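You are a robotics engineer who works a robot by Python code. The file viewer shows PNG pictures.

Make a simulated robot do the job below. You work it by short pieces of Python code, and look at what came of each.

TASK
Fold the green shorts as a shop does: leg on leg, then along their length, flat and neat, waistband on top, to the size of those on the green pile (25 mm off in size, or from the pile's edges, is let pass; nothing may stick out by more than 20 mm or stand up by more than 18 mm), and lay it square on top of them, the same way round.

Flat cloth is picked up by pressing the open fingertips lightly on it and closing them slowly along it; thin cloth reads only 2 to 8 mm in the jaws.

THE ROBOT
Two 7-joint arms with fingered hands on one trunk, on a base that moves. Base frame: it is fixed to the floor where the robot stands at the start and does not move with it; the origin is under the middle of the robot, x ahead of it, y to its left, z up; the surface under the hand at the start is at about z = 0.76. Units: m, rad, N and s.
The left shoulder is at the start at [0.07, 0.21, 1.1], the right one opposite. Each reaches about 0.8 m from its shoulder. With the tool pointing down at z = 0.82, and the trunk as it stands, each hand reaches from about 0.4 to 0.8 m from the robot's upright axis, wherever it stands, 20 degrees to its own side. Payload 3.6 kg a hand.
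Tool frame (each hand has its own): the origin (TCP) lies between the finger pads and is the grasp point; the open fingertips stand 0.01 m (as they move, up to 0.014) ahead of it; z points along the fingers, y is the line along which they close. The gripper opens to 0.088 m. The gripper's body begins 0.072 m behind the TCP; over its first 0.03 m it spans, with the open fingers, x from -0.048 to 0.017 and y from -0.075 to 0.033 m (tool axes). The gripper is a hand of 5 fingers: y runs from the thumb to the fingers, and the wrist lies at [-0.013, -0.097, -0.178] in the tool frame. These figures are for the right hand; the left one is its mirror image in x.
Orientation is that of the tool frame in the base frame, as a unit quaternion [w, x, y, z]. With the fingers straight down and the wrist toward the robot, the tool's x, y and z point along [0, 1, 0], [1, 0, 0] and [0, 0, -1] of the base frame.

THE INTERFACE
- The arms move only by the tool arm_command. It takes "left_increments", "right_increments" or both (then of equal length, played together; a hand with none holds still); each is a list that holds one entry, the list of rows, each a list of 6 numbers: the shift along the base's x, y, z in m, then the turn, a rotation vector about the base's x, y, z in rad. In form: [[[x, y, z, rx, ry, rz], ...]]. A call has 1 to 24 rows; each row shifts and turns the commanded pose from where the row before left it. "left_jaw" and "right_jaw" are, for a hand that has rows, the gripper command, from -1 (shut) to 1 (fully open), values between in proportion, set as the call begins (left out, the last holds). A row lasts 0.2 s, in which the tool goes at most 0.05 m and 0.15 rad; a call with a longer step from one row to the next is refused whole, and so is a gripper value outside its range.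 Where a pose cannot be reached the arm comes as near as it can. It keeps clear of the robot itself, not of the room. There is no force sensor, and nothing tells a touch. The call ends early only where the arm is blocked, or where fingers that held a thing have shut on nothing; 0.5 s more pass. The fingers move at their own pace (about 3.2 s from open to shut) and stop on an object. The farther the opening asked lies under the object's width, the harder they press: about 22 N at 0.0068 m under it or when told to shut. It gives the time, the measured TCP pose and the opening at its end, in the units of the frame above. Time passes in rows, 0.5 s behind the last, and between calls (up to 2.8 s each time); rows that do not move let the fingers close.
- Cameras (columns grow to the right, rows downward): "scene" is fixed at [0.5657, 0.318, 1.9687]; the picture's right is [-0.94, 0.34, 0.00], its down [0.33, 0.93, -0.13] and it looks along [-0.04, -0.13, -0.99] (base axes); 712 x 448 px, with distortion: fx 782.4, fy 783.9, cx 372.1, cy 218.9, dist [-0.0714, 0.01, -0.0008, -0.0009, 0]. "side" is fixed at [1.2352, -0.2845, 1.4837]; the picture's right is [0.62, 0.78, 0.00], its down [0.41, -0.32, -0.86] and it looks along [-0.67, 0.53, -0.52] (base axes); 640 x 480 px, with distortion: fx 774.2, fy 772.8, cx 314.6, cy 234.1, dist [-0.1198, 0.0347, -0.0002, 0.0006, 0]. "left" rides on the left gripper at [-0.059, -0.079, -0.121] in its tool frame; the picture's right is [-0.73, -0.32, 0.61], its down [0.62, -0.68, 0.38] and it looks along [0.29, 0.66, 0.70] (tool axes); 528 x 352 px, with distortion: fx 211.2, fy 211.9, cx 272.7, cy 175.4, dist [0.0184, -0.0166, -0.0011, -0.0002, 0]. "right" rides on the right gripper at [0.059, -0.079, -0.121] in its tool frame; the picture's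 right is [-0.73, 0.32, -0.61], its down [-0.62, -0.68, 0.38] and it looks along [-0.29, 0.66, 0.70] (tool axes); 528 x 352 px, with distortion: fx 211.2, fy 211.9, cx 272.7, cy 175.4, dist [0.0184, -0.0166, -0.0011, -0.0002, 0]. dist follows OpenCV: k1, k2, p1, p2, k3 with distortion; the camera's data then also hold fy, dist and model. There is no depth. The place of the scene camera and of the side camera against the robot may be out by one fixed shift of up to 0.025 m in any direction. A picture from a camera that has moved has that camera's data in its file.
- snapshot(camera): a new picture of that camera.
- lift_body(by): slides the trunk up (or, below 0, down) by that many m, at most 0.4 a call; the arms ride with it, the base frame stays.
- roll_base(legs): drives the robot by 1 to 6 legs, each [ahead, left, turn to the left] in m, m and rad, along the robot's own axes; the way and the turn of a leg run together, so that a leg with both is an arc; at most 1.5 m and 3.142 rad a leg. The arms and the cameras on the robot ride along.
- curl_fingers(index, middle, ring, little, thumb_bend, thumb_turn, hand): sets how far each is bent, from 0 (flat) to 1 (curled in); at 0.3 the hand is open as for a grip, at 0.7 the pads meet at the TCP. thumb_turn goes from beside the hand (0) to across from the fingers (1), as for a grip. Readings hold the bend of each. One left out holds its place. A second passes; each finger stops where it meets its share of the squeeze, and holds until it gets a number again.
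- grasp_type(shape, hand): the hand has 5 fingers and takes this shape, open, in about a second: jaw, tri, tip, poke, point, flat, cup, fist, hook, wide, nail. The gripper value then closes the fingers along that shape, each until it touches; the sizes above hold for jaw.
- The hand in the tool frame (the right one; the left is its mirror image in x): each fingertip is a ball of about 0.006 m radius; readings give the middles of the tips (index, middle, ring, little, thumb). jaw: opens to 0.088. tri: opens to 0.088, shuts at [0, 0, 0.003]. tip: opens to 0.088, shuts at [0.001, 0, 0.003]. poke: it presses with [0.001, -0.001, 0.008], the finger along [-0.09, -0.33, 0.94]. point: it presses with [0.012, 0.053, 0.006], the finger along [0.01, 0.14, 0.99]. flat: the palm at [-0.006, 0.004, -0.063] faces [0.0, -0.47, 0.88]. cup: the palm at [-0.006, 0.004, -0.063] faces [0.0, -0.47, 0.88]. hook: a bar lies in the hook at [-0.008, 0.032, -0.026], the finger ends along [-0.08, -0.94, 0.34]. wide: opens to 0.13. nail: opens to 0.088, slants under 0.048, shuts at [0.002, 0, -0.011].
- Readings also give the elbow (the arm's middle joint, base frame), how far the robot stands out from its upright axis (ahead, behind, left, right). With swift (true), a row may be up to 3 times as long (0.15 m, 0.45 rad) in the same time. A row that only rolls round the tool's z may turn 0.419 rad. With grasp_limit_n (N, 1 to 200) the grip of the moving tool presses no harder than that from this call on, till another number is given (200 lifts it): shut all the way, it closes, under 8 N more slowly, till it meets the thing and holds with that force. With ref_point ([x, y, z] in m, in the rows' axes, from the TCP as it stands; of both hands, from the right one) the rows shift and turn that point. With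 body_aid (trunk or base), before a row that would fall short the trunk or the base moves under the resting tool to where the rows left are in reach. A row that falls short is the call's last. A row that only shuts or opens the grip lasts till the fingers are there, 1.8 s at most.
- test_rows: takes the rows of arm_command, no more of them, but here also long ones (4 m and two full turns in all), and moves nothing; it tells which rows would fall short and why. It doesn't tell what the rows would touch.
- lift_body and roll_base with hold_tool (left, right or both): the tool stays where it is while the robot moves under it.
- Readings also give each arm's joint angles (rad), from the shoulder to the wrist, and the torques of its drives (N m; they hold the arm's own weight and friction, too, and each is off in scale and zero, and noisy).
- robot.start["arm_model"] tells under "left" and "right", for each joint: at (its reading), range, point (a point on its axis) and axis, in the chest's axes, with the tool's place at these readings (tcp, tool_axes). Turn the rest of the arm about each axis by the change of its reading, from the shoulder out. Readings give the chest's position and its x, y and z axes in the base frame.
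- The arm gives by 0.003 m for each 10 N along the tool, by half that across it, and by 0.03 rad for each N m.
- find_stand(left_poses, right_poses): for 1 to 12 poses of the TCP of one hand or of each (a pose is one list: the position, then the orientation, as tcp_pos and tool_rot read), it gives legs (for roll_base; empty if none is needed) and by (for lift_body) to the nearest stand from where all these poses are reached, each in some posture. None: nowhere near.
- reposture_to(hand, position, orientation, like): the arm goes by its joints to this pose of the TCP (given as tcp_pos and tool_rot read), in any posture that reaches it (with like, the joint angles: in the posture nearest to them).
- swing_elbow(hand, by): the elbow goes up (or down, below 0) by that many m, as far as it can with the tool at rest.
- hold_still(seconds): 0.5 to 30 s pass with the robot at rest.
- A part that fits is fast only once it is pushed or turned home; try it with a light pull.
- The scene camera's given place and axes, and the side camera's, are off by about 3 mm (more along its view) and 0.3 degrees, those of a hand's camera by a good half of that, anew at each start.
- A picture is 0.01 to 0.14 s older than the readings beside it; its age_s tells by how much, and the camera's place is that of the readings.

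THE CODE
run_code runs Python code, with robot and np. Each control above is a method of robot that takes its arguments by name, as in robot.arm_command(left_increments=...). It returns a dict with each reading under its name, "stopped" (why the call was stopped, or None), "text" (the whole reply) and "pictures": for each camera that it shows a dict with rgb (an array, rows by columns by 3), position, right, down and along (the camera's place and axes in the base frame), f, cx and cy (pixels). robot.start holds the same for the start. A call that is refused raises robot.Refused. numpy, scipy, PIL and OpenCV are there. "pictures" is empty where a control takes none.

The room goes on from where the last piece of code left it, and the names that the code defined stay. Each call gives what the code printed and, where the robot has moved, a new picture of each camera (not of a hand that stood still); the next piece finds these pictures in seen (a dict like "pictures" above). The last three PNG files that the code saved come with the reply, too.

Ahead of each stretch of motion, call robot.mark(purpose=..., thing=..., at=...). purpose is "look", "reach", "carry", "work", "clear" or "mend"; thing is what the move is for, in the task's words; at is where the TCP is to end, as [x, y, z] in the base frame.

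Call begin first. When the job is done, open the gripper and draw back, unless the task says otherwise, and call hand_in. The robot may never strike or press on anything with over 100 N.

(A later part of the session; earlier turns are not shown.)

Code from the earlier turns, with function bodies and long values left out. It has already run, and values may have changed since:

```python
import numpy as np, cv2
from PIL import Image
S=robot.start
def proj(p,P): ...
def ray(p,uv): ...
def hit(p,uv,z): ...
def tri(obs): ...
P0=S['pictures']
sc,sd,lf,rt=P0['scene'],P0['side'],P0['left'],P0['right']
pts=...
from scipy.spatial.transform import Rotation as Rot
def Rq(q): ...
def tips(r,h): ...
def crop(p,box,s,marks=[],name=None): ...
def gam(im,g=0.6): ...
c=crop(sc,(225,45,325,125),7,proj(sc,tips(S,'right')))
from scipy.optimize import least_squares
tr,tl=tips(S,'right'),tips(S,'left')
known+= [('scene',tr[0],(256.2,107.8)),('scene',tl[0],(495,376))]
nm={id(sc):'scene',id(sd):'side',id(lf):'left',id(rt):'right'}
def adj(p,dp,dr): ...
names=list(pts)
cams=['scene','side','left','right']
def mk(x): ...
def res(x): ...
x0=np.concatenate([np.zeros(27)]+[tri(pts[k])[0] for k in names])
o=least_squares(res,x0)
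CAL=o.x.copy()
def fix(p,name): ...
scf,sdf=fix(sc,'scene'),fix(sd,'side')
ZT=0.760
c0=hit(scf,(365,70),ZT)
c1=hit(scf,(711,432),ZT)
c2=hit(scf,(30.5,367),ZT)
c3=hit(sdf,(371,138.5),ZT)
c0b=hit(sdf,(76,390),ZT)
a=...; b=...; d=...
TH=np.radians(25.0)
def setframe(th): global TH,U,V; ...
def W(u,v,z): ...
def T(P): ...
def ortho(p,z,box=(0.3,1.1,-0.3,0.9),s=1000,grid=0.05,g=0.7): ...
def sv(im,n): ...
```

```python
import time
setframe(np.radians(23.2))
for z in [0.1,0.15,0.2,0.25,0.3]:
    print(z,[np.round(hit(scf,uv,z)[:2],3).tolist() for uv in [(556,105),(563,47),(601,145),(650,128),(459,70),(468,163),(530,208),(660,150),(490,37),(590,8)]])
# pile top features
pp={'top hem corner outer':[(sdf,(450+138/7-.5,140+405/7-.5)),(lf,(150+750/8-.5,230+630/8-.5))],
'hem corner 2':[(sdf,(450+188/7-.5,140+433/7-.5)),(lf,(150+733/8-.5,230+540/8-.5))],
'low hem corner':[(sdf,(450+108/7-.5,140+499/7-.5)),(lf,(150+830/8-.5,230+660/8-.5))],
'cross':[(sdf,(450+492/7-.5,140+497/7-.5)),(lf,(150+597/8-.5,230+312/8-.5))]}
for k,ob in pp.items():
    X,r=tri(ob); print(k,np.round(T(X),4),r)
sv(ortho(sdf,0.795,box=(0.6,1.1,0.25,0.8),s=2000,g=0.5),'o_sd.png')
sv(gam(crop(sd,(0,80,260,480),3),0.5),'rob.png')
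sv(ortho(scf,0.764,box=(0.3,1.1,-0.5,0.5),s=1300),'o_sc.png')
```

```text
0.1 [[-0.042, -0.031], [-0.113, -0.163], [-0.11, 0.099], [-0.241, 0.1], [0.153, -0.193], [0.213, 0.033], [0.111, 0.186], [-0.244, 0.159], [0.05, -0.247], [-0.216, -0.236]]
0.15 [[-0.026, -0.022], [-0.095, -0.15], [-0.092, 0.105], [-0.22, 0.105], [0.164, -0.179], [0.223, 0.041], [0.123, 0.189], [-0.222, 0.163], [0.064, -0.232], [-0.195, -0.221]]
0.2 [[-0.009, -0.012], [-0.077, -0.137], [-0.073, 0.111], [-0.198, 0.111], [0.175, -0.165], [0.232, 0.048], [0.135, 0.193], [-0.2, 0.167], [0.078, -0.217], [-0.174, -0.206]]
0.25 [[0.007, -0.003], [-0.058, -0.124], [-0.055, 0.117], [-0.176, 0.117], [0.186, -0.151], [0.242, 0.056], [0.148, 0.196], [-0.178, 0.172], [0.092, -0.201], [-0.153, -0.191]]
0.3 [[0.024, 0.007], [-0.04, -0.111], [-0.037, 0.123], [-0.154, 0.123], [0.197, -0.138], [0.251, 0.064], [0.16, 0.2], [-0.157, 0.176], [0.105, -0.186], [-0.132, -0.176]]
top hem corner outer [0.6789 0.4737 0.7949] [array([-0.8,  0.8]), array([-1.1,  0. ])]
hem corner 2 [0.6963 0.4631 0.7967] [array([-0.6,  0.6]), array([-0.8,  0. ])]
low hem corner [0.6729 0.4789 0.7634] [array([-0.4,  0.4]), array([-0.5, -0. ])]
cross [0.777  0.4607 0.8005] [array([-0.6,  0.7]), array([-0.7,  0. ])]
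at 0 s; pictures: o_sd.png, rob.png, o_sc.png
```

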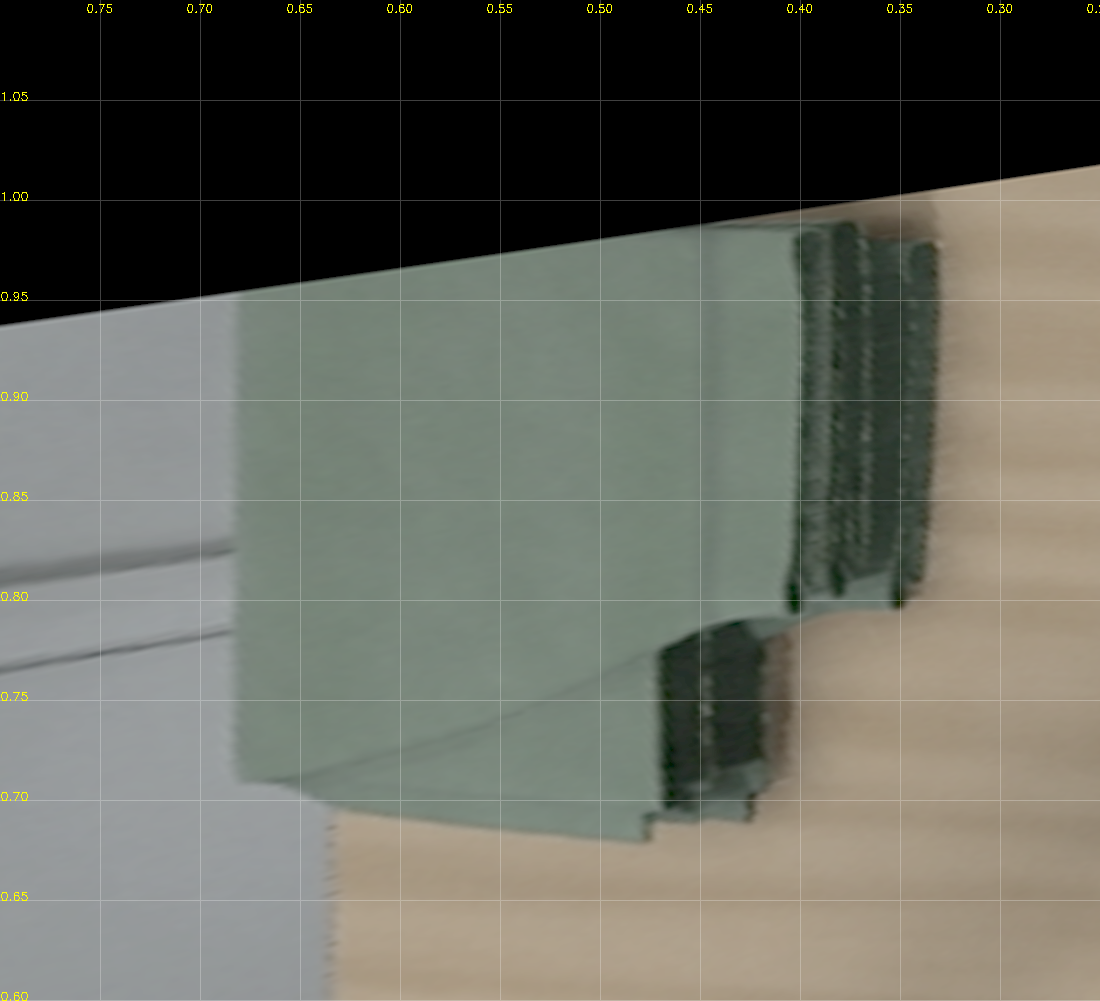

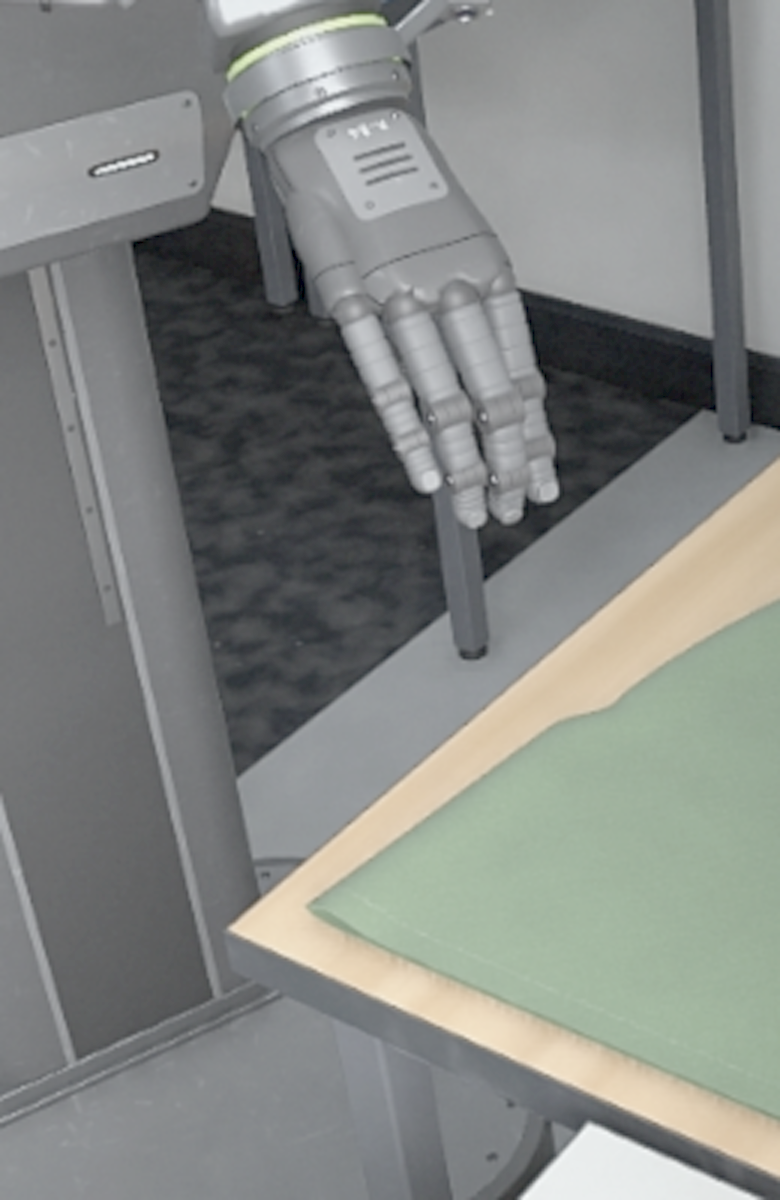

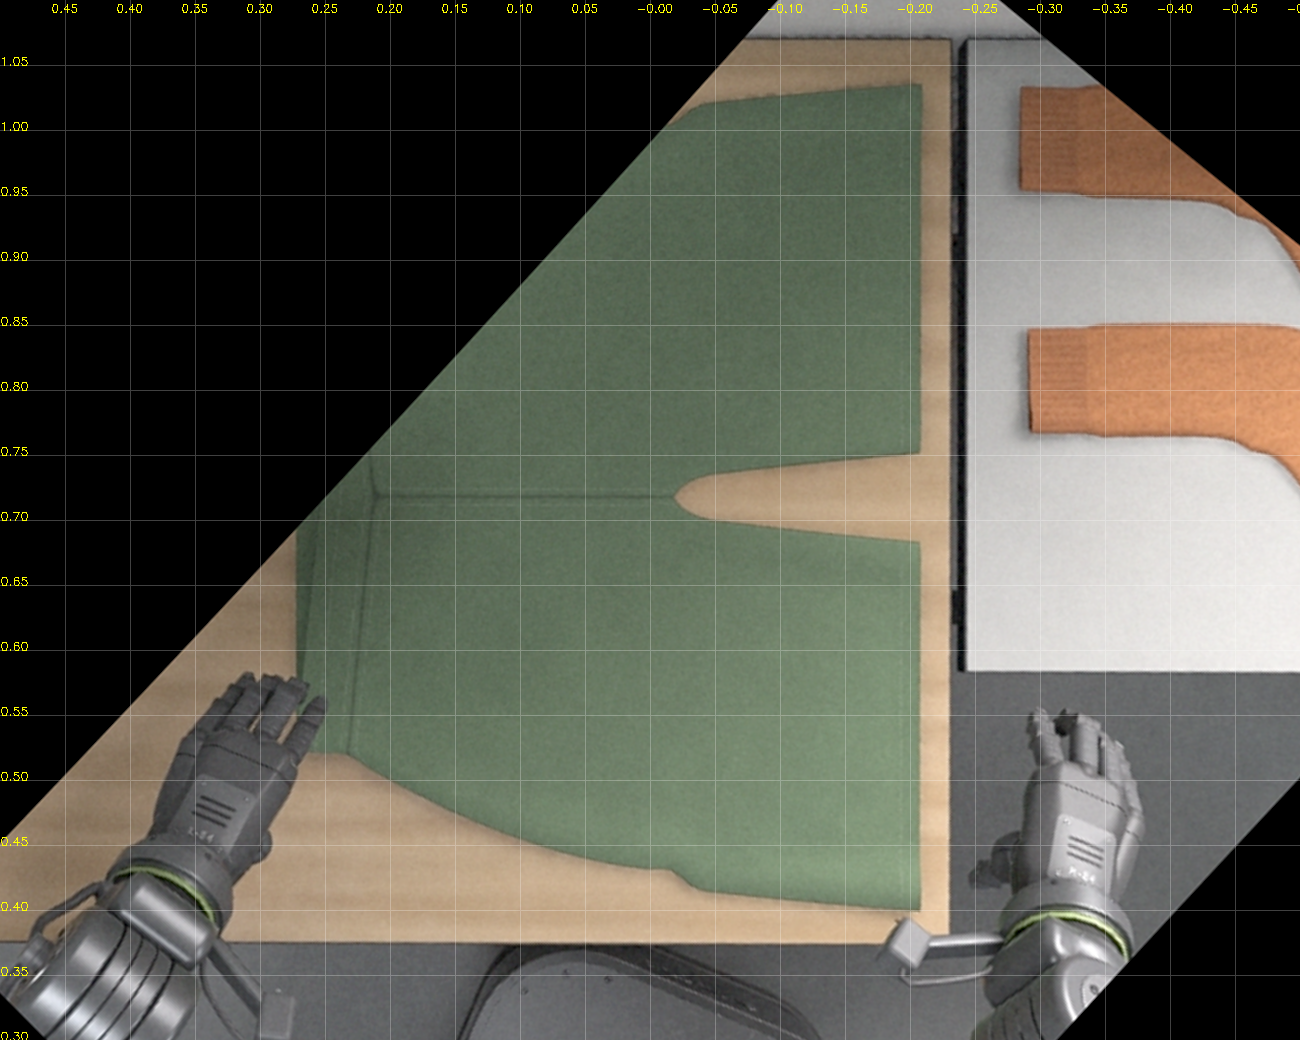

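```python
AM=S['arm_model']
def rotm(ax,a):
    x,y,z=ax; K=np.array([[0,-z,y],[z,0,-x],[-y,x,0]]); return np.eye(3)+np.sin(a)*K+(1-np.cos(a))*K@K
ARM={}
for h in AM:
    m=AM[h]; ARM[h]=dict(at=np.array(m['at']),rg=np.array(m['range']),pt=np.array(m['point']),ax=np.array([np.array(a)/np.linalg.norm(a) for a in m['axis']]),tcp=np.array(m['tcp']),R=Rot.from_matrix(np.array(m['tool_axes']).T).as_matrix())
def fk(h,q,full=False):
    m=ARM[h]; R=np.eye(3); t=np.zeros(3); P=[];A=[]
    for i in range(7):
        P.append(R@m['pt'][i]+t); A.append(R@m['ax'][i])
        Ri=rotm(m['ax'][i],q[i]-m['at'][i]); ti=m['pt'][i]-Ri@m['pt'][i]
        t=R@ti+t; R=R@Ri
    p=R@m['tcp']+t; Rt=R@m['R']
    return (p,Rt,np.array(P),np.array(A)) if full else (p,Rt)
def ik(h,p,R,q0,it=80,mg=0.03):
    m=ARM[h]; q=np.array(q0,float); lo=m['rg'][:,0]+mg; hi=m['rg'][:,1]-mg; q=np.clip(q,lo,hi)
    for k in range(it):
        pc,Rc,P,A=fk(h,q,True)
        e=np.concatenate([p-pc,0.3*Rot.from_matrix(R@Rc.T).as_rotvec()])
        if np.linalg.norm(e)<3e-4: break
        J=np.vstack([np.cross(A,pc-P).T,0.3*A.T])
        free=np.ones(7,bool)
        for _ in range(3):
            Jf=J*free; dq=Jf.T@np.linalg.solve(Jf@Jf.T+4e-4*np.eye(6),e)
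            bad=((q<=lo+1e-6)&(dq<0))|((q>=hi-1e-6)&(dq>0))
            if not bad.any(): break
            free&=~bad
        n=np.abs(dq).max()
        if n>0.3: dq*=0.3/n
        q=np.clip(q+dq,lo,hi)
    return q,np.linalg.norm(e)
Rdown=np.array([[0,1,0],[1,0,0],[0,0,-1.]]).T
def Rz(a): return rotm((0,0,1),a)
def Ry(a): return rotm((0,1,0),a)
def Rx(a): return rotm((1,0,0),a)
qr=ARM['right']['at']; ql=ARM['left']['at']
rng=np.random.default_rng(0)
def reach(h,p,R,n=4):
    m=ARM[h]
    seeds=[m['at']]+[np.clip(m['at']+rng.normal(0,0.7,7),m['rg'][:,0],m['rg'][:,1]) for _ in range(n)]
    for i,s in enumerate(seeds):
        q,e=ik(h,p,R,s,50)
        if e<1e-3: return '#' if i==0 else '+'
    return '.'
xs=np.arange(0.15,0.9,0.05)
print('      ',' '.join(f'{x:.2f}'[1:] for x in xs))
for h,y in[('right',-0.28),('left',0.16)]:
  for tilt in [0,-0.5]:
    print(h,tilt)
    for z in [-0.45,-0.335,-0.25,-0.15,-0.05]:
        print(f'{z:6.2f}',' '.join(' '+reach(h,np.array([x,y,z]),Ry(tilt)@Rdown,2)+' ' for x in xs))
```

```text
.15 .20 .25 .30 .35 .40 .45 .50 .55 .60 .65 .70 .75 .80 .85
right 0
 -0.45  .   .   .   .   .   .   #   #   #   #   #   .   .   .   . 
 -0.34  .   .   .   .   .   #   #   #   #   #   #   #   .   .   . 
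 -0.25  .   .   .   .   .   #   #   #   #   #   #   #   .   .   . 
 -0.15  .   .   .   .   .   #   #   #   #   #   #   #   #   .   . 
 -0.05  .   .   .   .   .   #   #   #   #   #   #   #   .   .   . 
right -0.5
 -0.45  .   .   .   +   .   .   .   .   .   .   .   .   .   .   . 
 -0.34  .   .   .   .   .   +   +   .   .   .   .   .   #   .   . 
 -0.25  .   .   .   .   .   .   .   .   .   .   .   #   #   #   . 
 -0.15  .   .   .   .   .   .   .   #   #   #   #   #   #   #   . 
 -0.05  .   .   .   .   .   .   .   #   #   #   #   #   #   #   . 
left 0
 -0.45  #   #   #   .   +   +   +   +   +   .   .   .   .   .   . 
 -0.34  .   .   .   .   .   +   +   .   .   +   .   +   .   .   . 
 -0.25  .   .   .   .   .   #   #   #   #   .   .   +   .   .   . 
 -0.15  .   .   .   .   .   .   #   #   #   #   .   .   .   .   . 
 -0.05  .   .   .   .   .   #   #   #   #   #   +   +   .   .   . 
left -0.5
 -0.45  .   +   #   #   #   +   +   .   +   .   .   .   .   .   . 
 -0.34  .   .   .   .   +   .   .   +   .   +   .   +   +   .   . 
 -0.25  .   .   .   .   .   .   +   .   .   .   +   +   .   .   . 
 -0.15  .   .   .   .   .   .   .   #   #   #   #   .   .   +   . 
 -0.05  .   .   .   .   .   .   .   #   #   #   #   #   +   .   .
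at 0 s; pictures: none, as the robot has not moved
```

```python
def quat(R):
    q=Rot.from_matrix(R).as_quat(); return [float(q[3]),float(q[0]),float(q[1]),float(q[2])]
def Rt(yaw=0,pitch=0,roll=0):
    # table-frame orientation: pitch>0 fingers point toward +u ; roll>0 fingers point toward +v ; yaw applied first
    return Rz(TH)@Ry(-pitch)@Rx(roll)@Rz(yaw)@Rdown
def pose(u,v,z,R): return [float(a) for a in W(u,v,z)]+quat(R)
print(robot.find_stand(left_poses=[pose(0.90,0.25,0.768,Rt())],right_poses=[pose(1.015,-0.188,0.768,Rt())])['text'])
print(robot.find_stand(left_poses=[pose(0.536,0.25,0.775,Rt())],right_poses=[pose(0.421,-0.188,0.775,Rt())])['text'])
for uv in [(113,428),(123,432),(143,440),(124,479),(133,479),(150,479)]:
    print(uv,[np.round(T(hit(sdf,uv,z)),3).tolist() for z in (0.72,0.68,0.64,0.6,0.55)])
for uv in [(68,153),(0,172)]:
    print(uv,[np.round(hit(sdf,uv,z),3).tolist() for z in (1.0,0.97,0.94,0.9)])
sv(gam(crop(sd,(60,370,260,480),6),0.45),'leg.png')
sv(gam(crop(sc,(540,0,712,160),6),0.5),'rob.png')
sv(gam(crop(sd,(300,220,600,340),4),0.6),'waist.png')
```

```text
legs: [[0.3, 0.3, 0.0], [0.0, 0.0, 0.524]]
by: 0.0
legs: []
by: 0.0
(113, 428) [[0.434, -0.23, 0.72], [0.402, -0.202, 0.68], [0.371, -0.174, 0.64], [0.339, -0.147, 0.6], [0.3, -0.112, 0.55]]
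(123, 432) [[0.45, -0.229, 0.72], [0.42, -0.201, 0.68], [0.389, -0.173, 0.64], [0.359, -0.146, 0.6], [0.32, -0.111, 0.55]]
(143, 440) [[0.483, -0.227, 0.72], [0.454, -0.199, 0.68], [0.425, -0.171, 0.64], [0.396, -0.144, 0.6], [0.36, -0.109, 0.55]]
(124, 479) [[0.504, -0.291, 0.72], [0.476, -0.267, 0.68], [0.449, -0.242, 0.64], [0.421, -0.218, 0.6], [0.386, -0.187, 0.55]]
(133, 479) [[0.514, -0.285, 0.72], [0.487, -0.261, 0.68], [0.46, -0.236, 0.64], [0.432, -0.211, 0.6], [0.398, -0.181, 0.55]]
(150, 479) [[0.532, -0.275, 0.72], [0.506, -0.25, 0.68], [0.48, -0.224, 0.64], [0.454, -0.199, 0.6], [0.421, -0.168, 0.55]]
(68, 153) [[0.229, 0.058, 1.0], [0.164, 0.079, 0.97], [0.1, 0.101, 0.94], [0.014, 0.13, 0.9]]
(0, 172) [[0.225, -0.042, 1.0], [0.161, -0.027, 0.97], [0.096, -0.011, 0.94], [0.01, 0.009, 0.9]]
at 0 s; pictures: scene, side, leg.png, rob.png, waist.png
```

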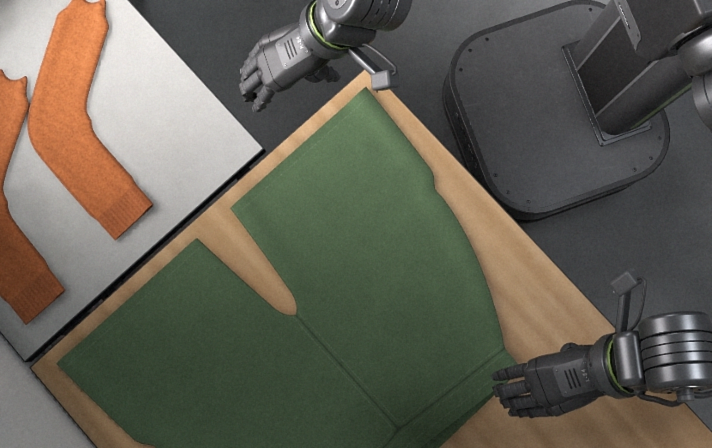

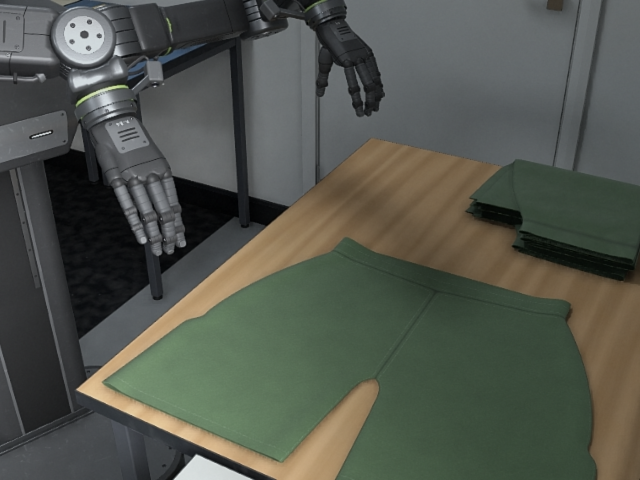

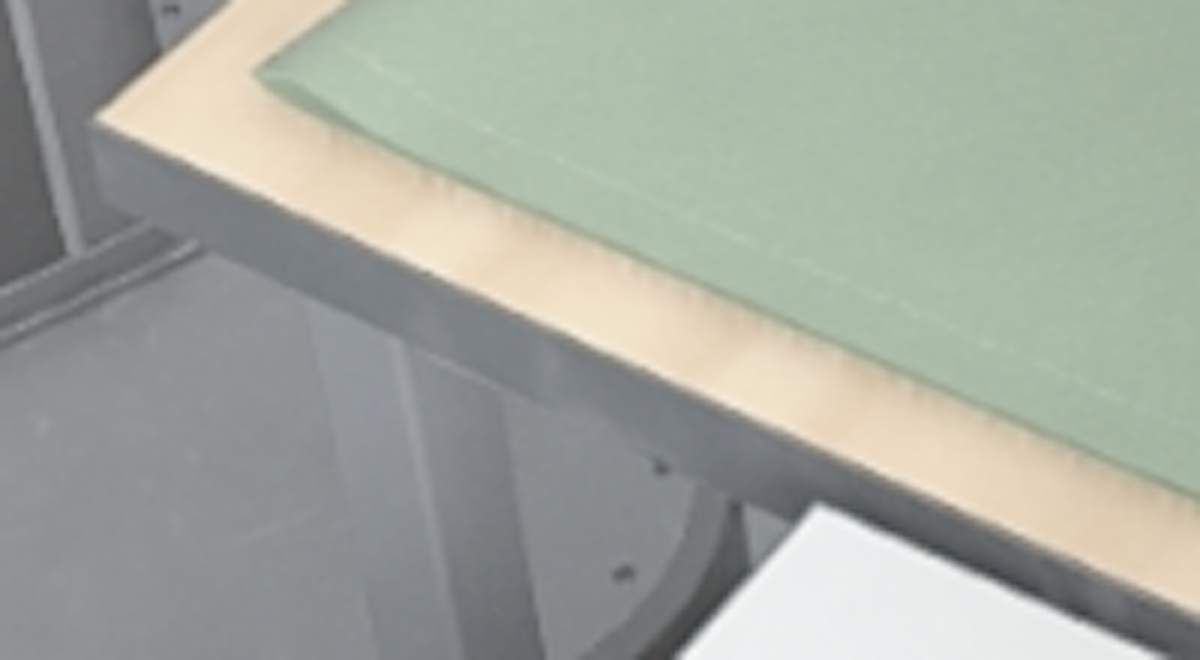

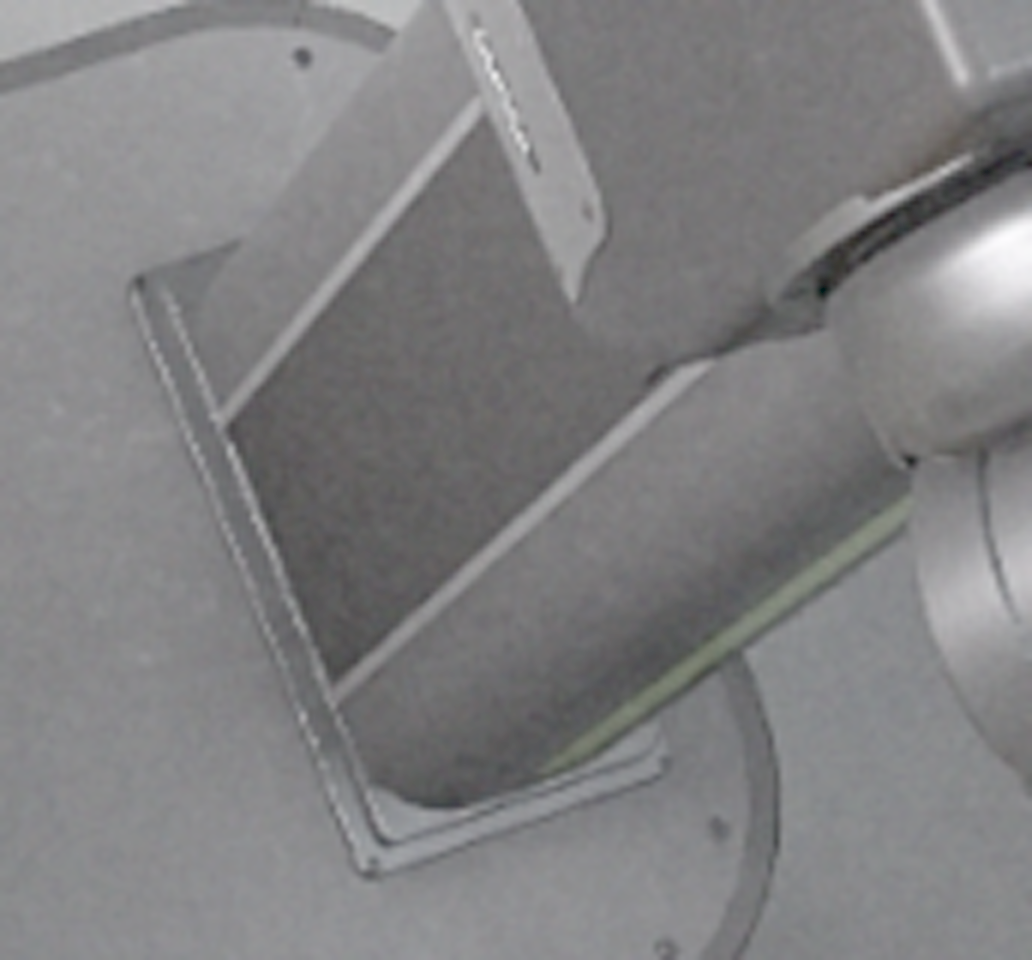

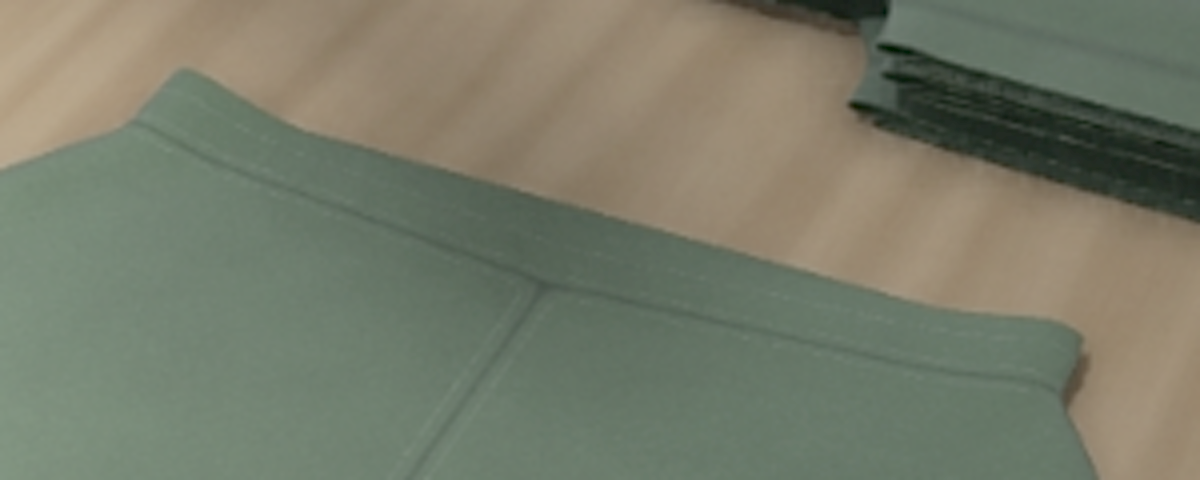

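```python
last=S
def basep(r=None):
    r=r or last; x,y,h=r['robot x, y, heading']; t=T([x,y,0]); return np.array([t[0],t[1],h-TH])
def leg(a,b):
    # twist from table-frame base pose a to b
    d=Rz(-a[2])[:2,:2]@(np.array(b[:2])-np.array(a[:2])); th=b[2]-a[2]
    if abs(th)>1e-6:
        Vm=np.array([[np.sin(th),-(1-np.cos(th))],[1-np.cos(th),np.sin(th)]])/th; d=np.linalg.solve(Vm,d)
    return [float(d[0]),float(d[1]),float(th)]
def show(r):
    global last; last=r
    print('stopped',r['stopped'],'clock',r['clock'],'base',np.round(basep(r),4),'chest z',r['chest position'][2])
    for h in ['left','right']:
        R=Rq(r[h+'_tool_rot']); 
        print(h,np.round(T(r[h+'_tcp_pos']),4),'z-axis',np.round(T(R[:,2]),2),'y-axis',np.round(T(R[:,1]),2),'gap',r[h+'_finger_gap'],'q',r[h+'_joint angles'],'elb',np.round(T(r[h+'_elbow']),2))
a=basep(S); b=np.array([0.09,0.11,0]); c=np.array([0.305,0.11,0])
legs=[leg(a,b),leg(b,c)]; print(legs)
robot.mark(purpose='reach',thing='green shorts',at=[float(x) for x in W(1.015,-0.188,0.77)])
r=robot.roll_base(legs=legs); show(r); print(r['text'])
```

```text
[[0.06309847701265439, 0.12735545194910658, 0.40691638646268447], [0.215, 0.0, 0.0]]
stopped None clock 3.7 base [0.3008 0.1099 0.0011] chest z 1.1001
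left [0.7001 0.5383 1.0392] z-axis [-0.   -0.01 -1.  ] y-axis [ 1.  0. -0.] gap 0.0876 q [-1.065, 1.401, 1.543, 2.112, 1.506, -1.415, 0.382] elb [0.35 0.63 1.09]
right [0.8601 0.1363 1.0448] z-axis [-0.  0. -1.] y-axis [ 1.  0. -0.] gap 0.0876 q [2.154, 0.218, -1.927, 1.567, -1.634, 1.197, -1.768] elb [ 0.63 -0.14  1.26]
clock: 3.7
left_tcp_pos: [0.4314, 0.7706, 1.0392]
left_tool_rot: [0.002, 0.549, 0.836, -0.003]
left_finger_gap: 0.0876
left_shape: jaw
left_bend: [0.3, 0.3, 0.3, 0.3, 0.3, 0.97]
left_fingertips: [[-0.0053, 0.0488, 0.0021], [0.009, 0.0505, 0.003], [0.0228, 0.0505, -0.0003], [0.0357, 0.0482, -0.0164], [0.0001, -0.0506, 0.0008]]
left_joint angles: [-1.065, 1.401, 1.543, 2.112, 1.506, -1.415, 0.382]
left_joint torques: [3.55, 6.5, 5.88, -0.83, -0.22, 0.49, 0.02]
left_elbow: [0.075, 0.716, 1.088]
right_tcp_pos: [0.7369, 0.4641, 1.0448]
right_tool_rot: [-0.002, 0.55, 0.835, -0.001]
right_finger_gap: 0.0876
right_shape: jaw
right_bend: [0.3, 0.3, 0.3, 0.3, 0.3, 0.97]
right_fingertips: [[0.0056, 0.0492, 0.0016], [-0.0091, 0.0498, 0.0031], [-0.0221, 0.0513, -0.0005], [-0.0356, 0.0476, -0.0156], [-0.0001, -0.0499, 0.0009]]
right_joint angles: [2.154, 0.218, -1.927, 1.567, -1.634, 1.197, -1.768]
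right_joint torques: [18.83, 1.45, 5.77, -3.75, -0.82, -0.17, -0.12]
right_elbow: [0.636, 0.1211, 1.26]
trunk travel left (down, up): [-0.636, 0.304]
robot x, y, heading: [0.2332, 0.2195, 0.406]
stands out: [0.62, 0.27, 0.58, 0.32]
chest position: [0.2345, 0.2228, 1.1001]
chest axes: [[0.9186, 0.3952, -0.0018], [-0.3953, 0.9186, -0.0016], [0.001, 0.0022, 1.0]]
at 4 s; pictures: scene, right, left, side
```

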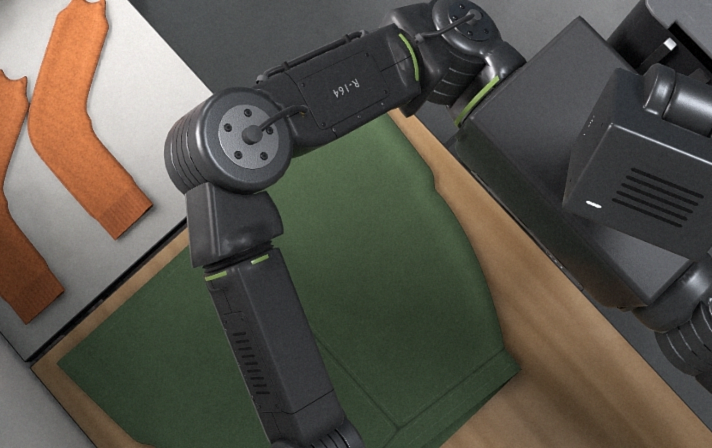

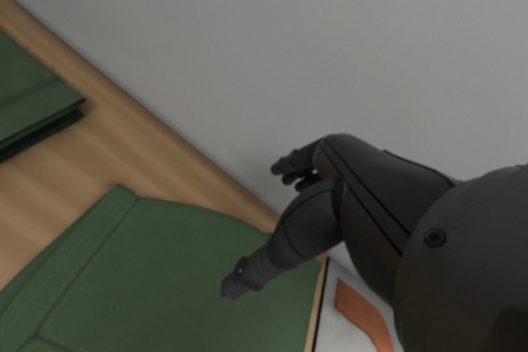

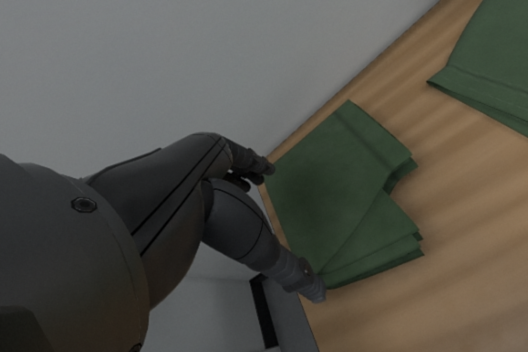

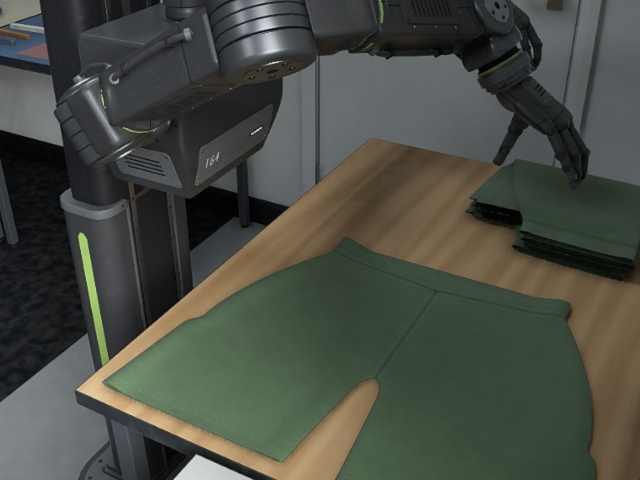

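```python
P1=dict(seen)
a=ortho(P1['left'],0.799,box=(0.6,1.1,0.3,0.75),s=1500,g=0.5); b=ortho(sdf,0.799,box=(0.6,1.1,0.3,0.75),s=1500,g=0.5)
sv(np.hstack([a,b]),'pile.png')
a=ortho(P1['left'],0.765,box=(0.75,1.1,0.1,0.45),s=1800,g=0.5); b=ortho(P1['right'],0.765,box=(0.75,1.1,0.1,0.45),s=1800,g=0.5)
sv(np.hstack([a,b]),'w.png')
def cur(h,r=None):
    r=r or last; return np.array(r[h+'_tcp_pos']),Rq(r[h+'_tool_rot'])
def rows_to(p0,R0,poses):
    out=[]
    for p,R in poses:
        out.append([float(x) for x in np.concatenate([p-p0,Rot.from_matrix(R@R0.T).as_rotvec()])]); p0,R0=p,R
    return out
def line(p0,R0,p1,R1,n,ease=True):
    rv=Rot.from_matrix(R1@R0.T).as_rotvec(); out=[]
    for i in range(1,n+1):
        s=i/n
        if ease: s=0.5*s+0.5*(1-np.cos(np.pi*s))/2
        out.append((p0+(p1-p0)*s,Rot.from_rotvec(rv*s).as_matrix()@R0))
    return out
pl,Rl=cur('left'); pr,Rr=cur('right')
L=line(pl,Rl,W(0.905,0.25,0.81),Rt(),12)+[(W(0.905,0.25,0.768),Rt())]
Rr_=line(pr,Rr,W(1.018,-0.188,0.81),Rt(),12)+[(W(1.018,-0.188,0.768),Rt())]
t=robot.test_rows(left_increments=[rows_to(pl,Rl,L)],right_increments=[rows_to(pr,Rr,Rr_)]); print(t['text'])
```

```text
left hand would fall short: row 11, 12, 13 (row 11: joint 1, 2 at its end (1 is at the shoulder); short by 0.03 m and 0.0 rad; another posture of the arm reaches the last pose; with body_aid the robot looks for a place from which the rows are in reach)
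left fingertips at the last pose, as now bent (base frame): [[0.78, 0.6, 0.767], [0.776, 0.613, 0.766], [0.77, 0.626, 0.769], [0.763, 0.637, 0.785], [0.687, 0.565, 0.767]]
right fingertips at the last pose, as now bent (base frame): [[1.053, 0.251, 0.767], [1.059, 0.239, 0.766], [1.065, 0.226, 0.769], [1.068, 0.213, 0.785], [0.964, 0.207, 0.768]]
at 4 s; pictures: scene, side, pile.png, w.png
```

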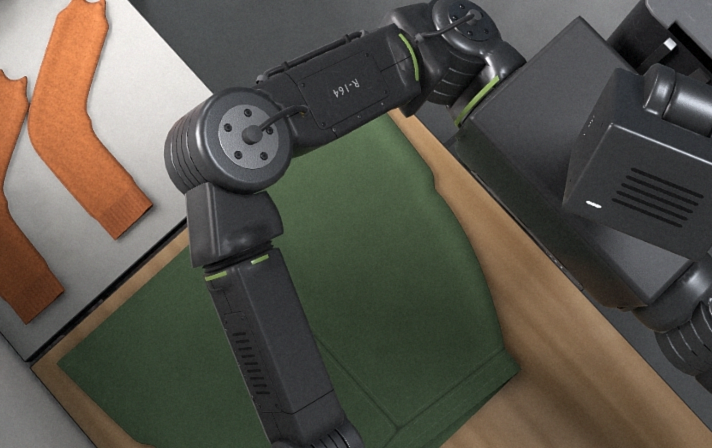

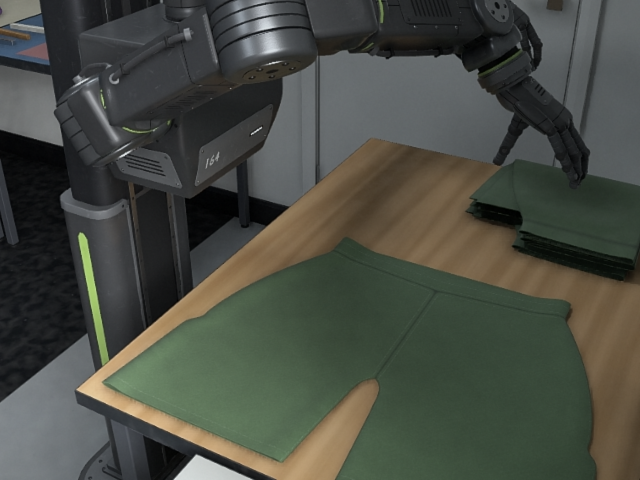

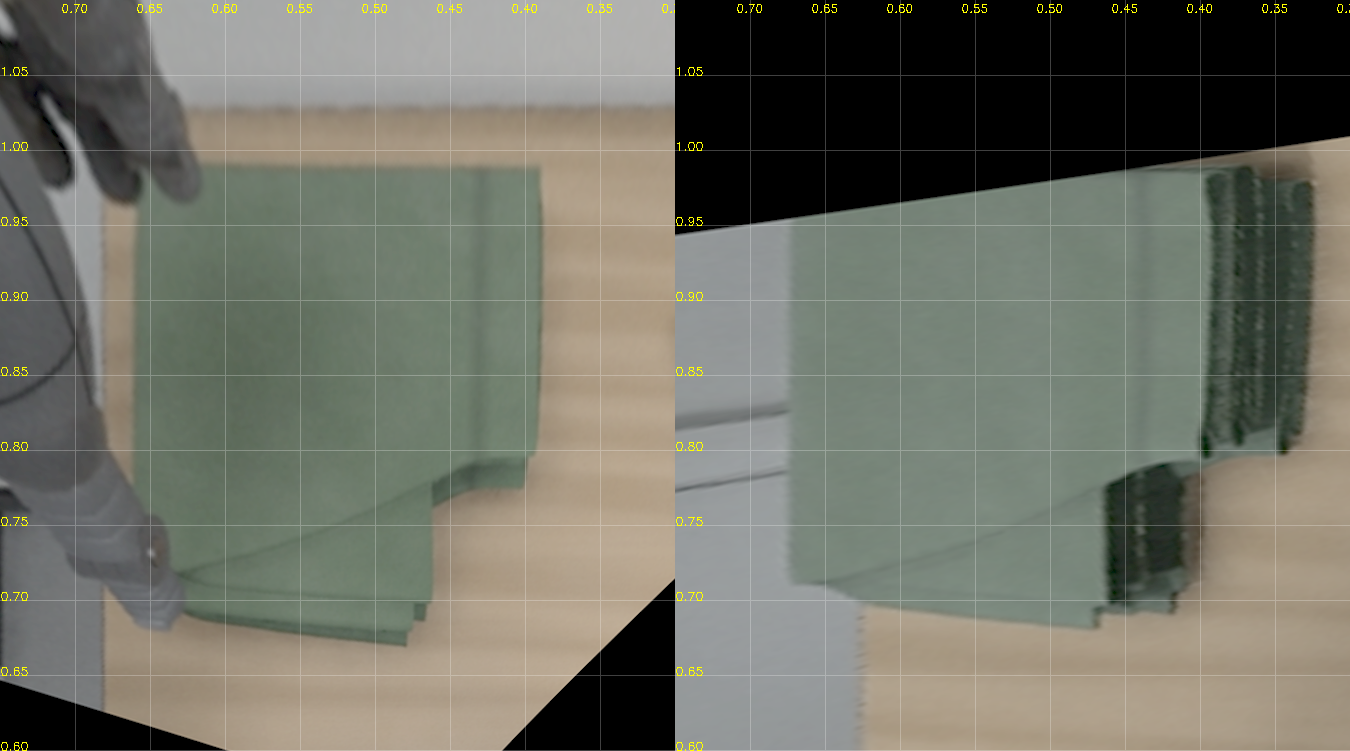

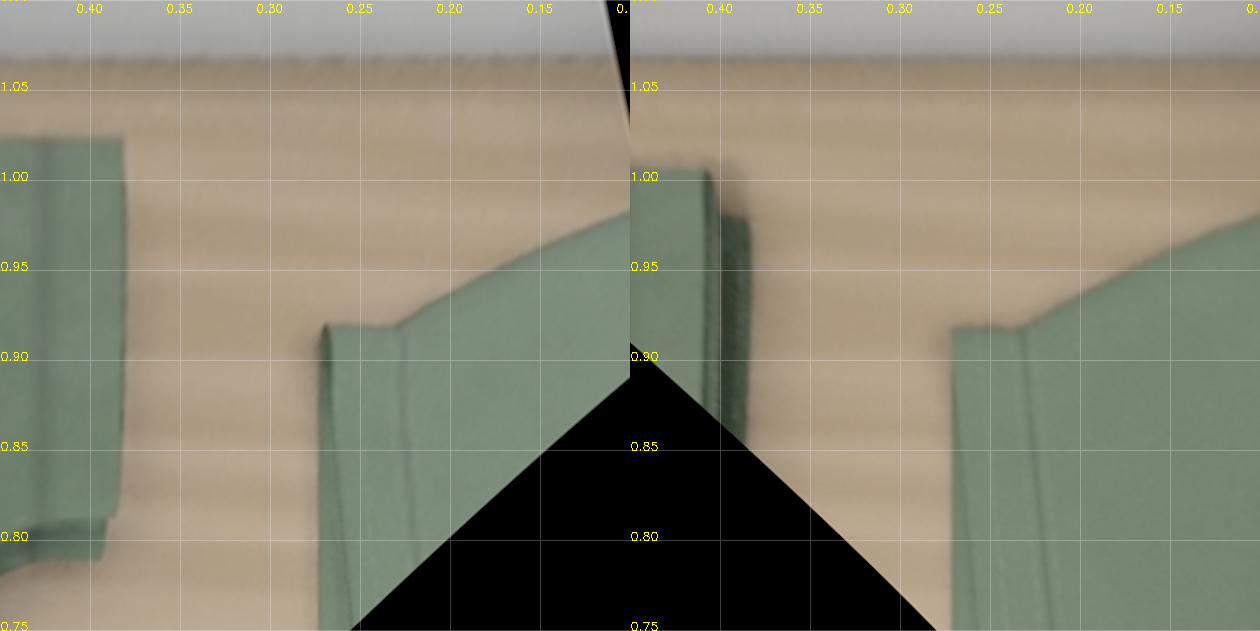

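```python
def chest(r=None):
    r=r or last; return np.array(r['chest position']),Rot.from_matrix(np.array(r['chest axes']).T).as_matrix()
def tochest(p,R,base=None,dz=0):
    c,C=chest()
    if base is not None:
        b=basep(); c=c+(base[0]-b[0])*U+(base[1]-b[1])*V
        if len(base)>2: C=Rz(base[2]-b[2])@C
    c=c+np.array([0,0,dz])
    return C.T@(p-c),C.T@R
def margin(h,q): rg=ARM[h]['rg']; return np.minimum(q-rg[:,0],rg[:,1]-q)
def sols(h,p,R,n=60):
    out=[]
    for i in range(n):
        s=rng.uniform(ARM[h]['rg'][:,0],ARM[h]['rg'][:,1]); q,e=ik(h,p,R,s,70)
        if e<1e-3: out.append(q)
    return out
for nm_,p in [('far',np.array([0.605,0.14,-0.33])),('near',np.array([0.50,0.14,-0.33]))]:
    ss=sols('left',p,Rdown,100)
    ss.sort(key=lambda q:-margin('left',q).min())
    print(nm_)
    for q in ss[:16]: print(np.round(q,2),np.round(margin('left',q).min(),2),np.round(fk('left',q,True)[2][3],2))
```

```text
far
[ 1.5   0.58 -1.97  1.54  0.82 -0.87  1.38] 0.54 [ 0.34  0.36 -0.03]
[ 1.46  0.6  -1.9   1.54  0.8  -0.91  1.34] 0.51 [ 0.33  0.36 -0.04]
[ 1.43  0.6  -1.86  1.54  0.79 -0.92  1.32] 0.49 [ 0.33  0.36 -0.04]
[ 1.39  0.61 -1.79  1.54  0.77 -0.95  1.28] 0.46 [ 0.33  0.36 -0.05]
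[ 1.27  0.63 -1.62  1.54 -2.42  1.02 -1.95] 0.39 [ 0.32  0.37 -0.08]
[ 1.26  0.63 -1.61  1.54 -2.43  1.02 -1.96] 0.39 [ 0.32  0.37 -0.08]
[ 1.21  0.63 -1.54  1.54  0.69 -1.05  1.15] 0.36 [ 0.32  0.37 -0.09]
[ 1.66  0.51 -2.21  1.54  0.87 -0.76  1.52] 0.36 [0.35 0.34 0.01]
[ 1.66  0.51 -2.22  1.54  0.87 -0.75  1.52] 0.35 [0.35 0.34 0.01]
[ 1.18  0.63 -1.48  1.54  0.68 -1.07  1.12] 0.34 [ 0.31  0.36 -0.1 ]
[ 1.68  0.49 -2.26  1.54  0.88 -0.73  1.55] 0.31 [0.35 0.33 0.01]
[ 1.1   0.62 -1.37  1.54  0.64 -1.11  1.06] 0.3 [ 0.31  0.36 -0.12]
[ 1.05  0.61 -1.3   1.54 -2.53  1.14 -2.12] 0.28 [ 0.3   0.36 -0.12]
[ 0.94  0.57 -1.14  1.54  0.55 -1.19  0.93] 0.22 [ 0.3   0.35 -0.15]
[ 0.91  0.56 -1.09  1.54  0.53 -1.2   0.91] 0.21 [ 0.29  0.35 -0.15]
[ 0.9   0.56 -1.07  1.54 -2.62  1.21 -2.25] 0.2 [ 0.29  0.35 -0.16]
near
[ 1.68  0.67 -2.23  2.    0.61 -0.99  1.79] 0.33 [0.32 0.38 0.01]
[ 1.66  0.69 -2.21  2.   -2.53  1.01 -1.38] 0.33 [0.32 0.38 0.01]
[ 1.65  0.69 -2.19  2.   -2.53  1.01 -1.39] 0.33 [0.32 0.39 0.  ]
[ 1.51  0.75 -2.02  2.    0.59 -1.08  1.64] 0.33 [ 0.31  0.4  -0.03]
[ 1.64  0.69 -2.19  2.   -2.53  1.01 -1.39] 0.33 [0.32 0.39 0.  ]
[ 1.63  0.7  -2.17  2.   -2.53  1.02 -1.4 ] 0.33 [ 0.32  0.39 -0.  ]
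[ 1.48  0.76 -1.98  2.    0.59 -1.1   1.61] 0.32 [ 0.31  0.4  -0.03]
[ 1.31  0.8  -1.78  2.    0.56 -1.17  1.49] 0.25 [ 0.29  0.41 -0.06]
[ 1.3   0.8  -1.76  2.    0.56 -1.17  1.49] 0.24 [ 0.29  0.41 -0.07]
[ 1.75  0.62 -2.33  2.    0.61 -0.95  1.87] 0.24 [0.33 0.37 0.03]
[ 1.24  0.81 -1.69  2.   -2.59  1.2  -1.7 ] 0.22 [ 0.29  0.41 -0.08]
[ 1.2   0.81 -1.64  2.   -2.6   1.21 -1.72] 0.2 [ 0.28  0.41 -0.08]
[ 1.78  0.6  -2.37  2.    0.61 -0.93  1.91] 0.19 [0.33 0.36 0.04]
[ 1.82  0.57 -2.42  2.   -2.53  0.9  -1.19] 0.14 [0.33 0.36 0.05]
[ 1.02  0.81 -1.42  2.    0.5  -1.28  1.3 ] 0.14 [ 0.27  0.41 -0.12]
[ 1.84  0.54 -2.45  2.    0.61 -0.88  1.98] 0.11 [0.34 0.35 0.05]
at 4 s; pictures: none, as the robot has not moved
```

```python
def jaw(gap): return float(np.clip(2*gap/0.088-1,-1,1))
def fl(p): return [float(x) for x in p]
def go(L=None,R=None,lj=None,rj=None,test=False,**kw):
    a={}
    if L is not None: a['left_increments']=[rows_to(*CMD['left'],L)]
    if R is not None: a['right_increments']=[rows_to(*CMD['right'],R)]
    if test:
        t=robot.test_rows(**a); print(t['text']); return t
    if lj is not None: a['left_jaw']=lj
    if rj is not None: a['right_jaw']=rj
    r=robot.arm_command(**a,**kw)
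    if L is not None: CMD['left']=L[-1]
    if R is not None: CMD['right']=R[-1]
    show(r); return r
CMD={'left':cur('left'),'right':cur('right')}
robot.mark(purpose='reach',thing='green shorts, hem of the far leg',at=fl(W(1.010,-0.188,0.77)))
r=go(R=line(*CMD['right'],W(1.008,-0.188,0.81),Rt(),12),rj=jaw(0.04))
print(r['right_fingertips'],r['right_joint torques'])
pc,Rc=tochest(W(0.89,0.25,0.87),Rt())
qg,e=ik('left',pc,Rc,[1.45,0.6,-1.9,1.54,0.8,-0.9,1.33]); print(np.round(qg,2),e)
q0=np.array(r['left_joint angles']); c,C=chest()
for s in np.linspace(0,1,9):
    p,R,P,A=fk('left',q0+(qg-q0)*s,True); print(np.round(T(c+C@p),3),np.round(T(c+C@P[3]),3))
```

```text
stopped None clock 7.5 base [0.3008 0.1099 0.0011] chest z 1.0996
left [0.7007 0.538  1.0391] z-axis [-0.   -0.01 -1.  ] y-axis [ 1.  0. -0.] gap 0.0876 q [-1.065, 1.401, 1.543, 2.11, 1.508, -1.415, 0.379] elb [0.35 0.63 1.09]
right [ 1.0074 -0.189   0.8105] z-axis [-0.  0. -1.] y-axis [ 1.  0. -0.] gap 0.0391 q [1.585, 0.609, -2.059, 0.958, -1.58, 0.588, -2.648] elb [ 0.64 -0.25  1.09]
[[0.0053, 0.0261, 0.0035], [-0.0085, 0.0263, 0.003], [-0.0229, 0.0267, -0.0005], [-0.0361, 0.0288, -0.0095], [0.0003, -0.0273, 0.0035]] [23.84, 0.53, 4.95, -1.21, -0.44, -0.33, -0.04]
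[ 1.65  0.69 -1.84  1.75  0.96 -1.08  1.28] 1.1506060985761393e-05
[0.698 0.536 1.041] [0.351 0.627 1.088]
[0.705 0.551 0.995] [0.345 0.623 1.052]
[0.726 0.535 0.945] [0.359 0.615 1.011]
[0.759 0.485 0.902] [0.393 0.601 0.976]
[0.796 0.41  0.877] [0.444 0.583 0.957]
[0.825 0.327 0.867] [0.503 0.562 0.961]
[0.843 0.259 0.863] [0.56  0.538 0.991]
[0.86  0.229 0.861] [0.603 0.515 1.043]
[0.89 0.25 0.87] [0.626 0.494 1.113]
at 7 s; pictures: scene, right, side
```

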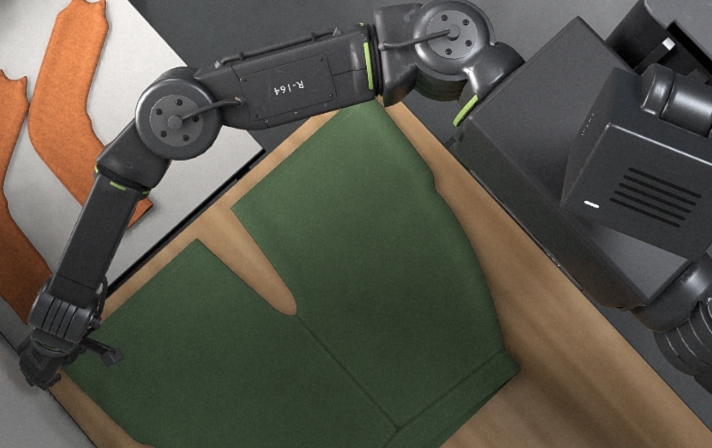

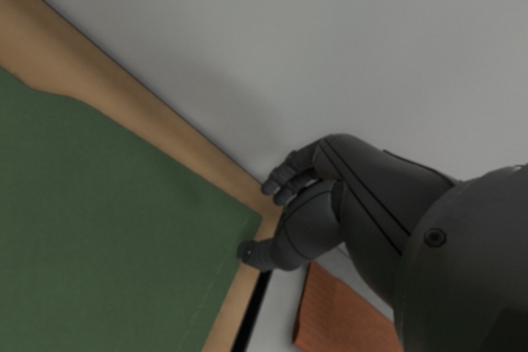

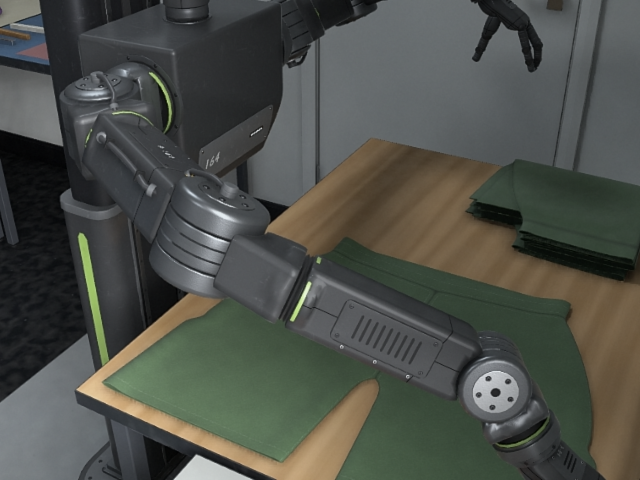

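```python
P2=dict(seen)
robot.mark(purpose='reach',thing='green shorts, far end of the waistband',at=fl(W(0.895,0.25,0.77)))
r=robot.reposture_to(hand='left',position=fl(W(0.89,0.25,0.87)),orientation=quat(Rt()),like=[1.55,0.72,-1.75,1.75,0.93,-1.1,1.22])
show(r); CMD['left']=(W(0.89,0.25,0.87),Rt())
```

```text
stopped None clock 12.8 base [0.3008 0.1099 0.0011] chest z 1.1003
left [0.8906 0.2508 0.8696] z-axis [ 0. -0. -1.] y-axis [ 1. -0.  0.] gap 0.0876 q [1.525, 0.714, -1.672, 1.763, 0.902, -1.162, 1.218] elb [0.62 0.5  1.09]
right [ 1.0075 -0.1901  0.8102] z-axis [-0.  0. -1.] y-axis [ 1. -0. -0.] gap 0.0391 q [1.588, 0.614, -2.061, 0.965, -1.585, 0.585, -2.641] elb [ 0.64 -0.26  1.09]
at 13 s; pictures: scene, left, side
```

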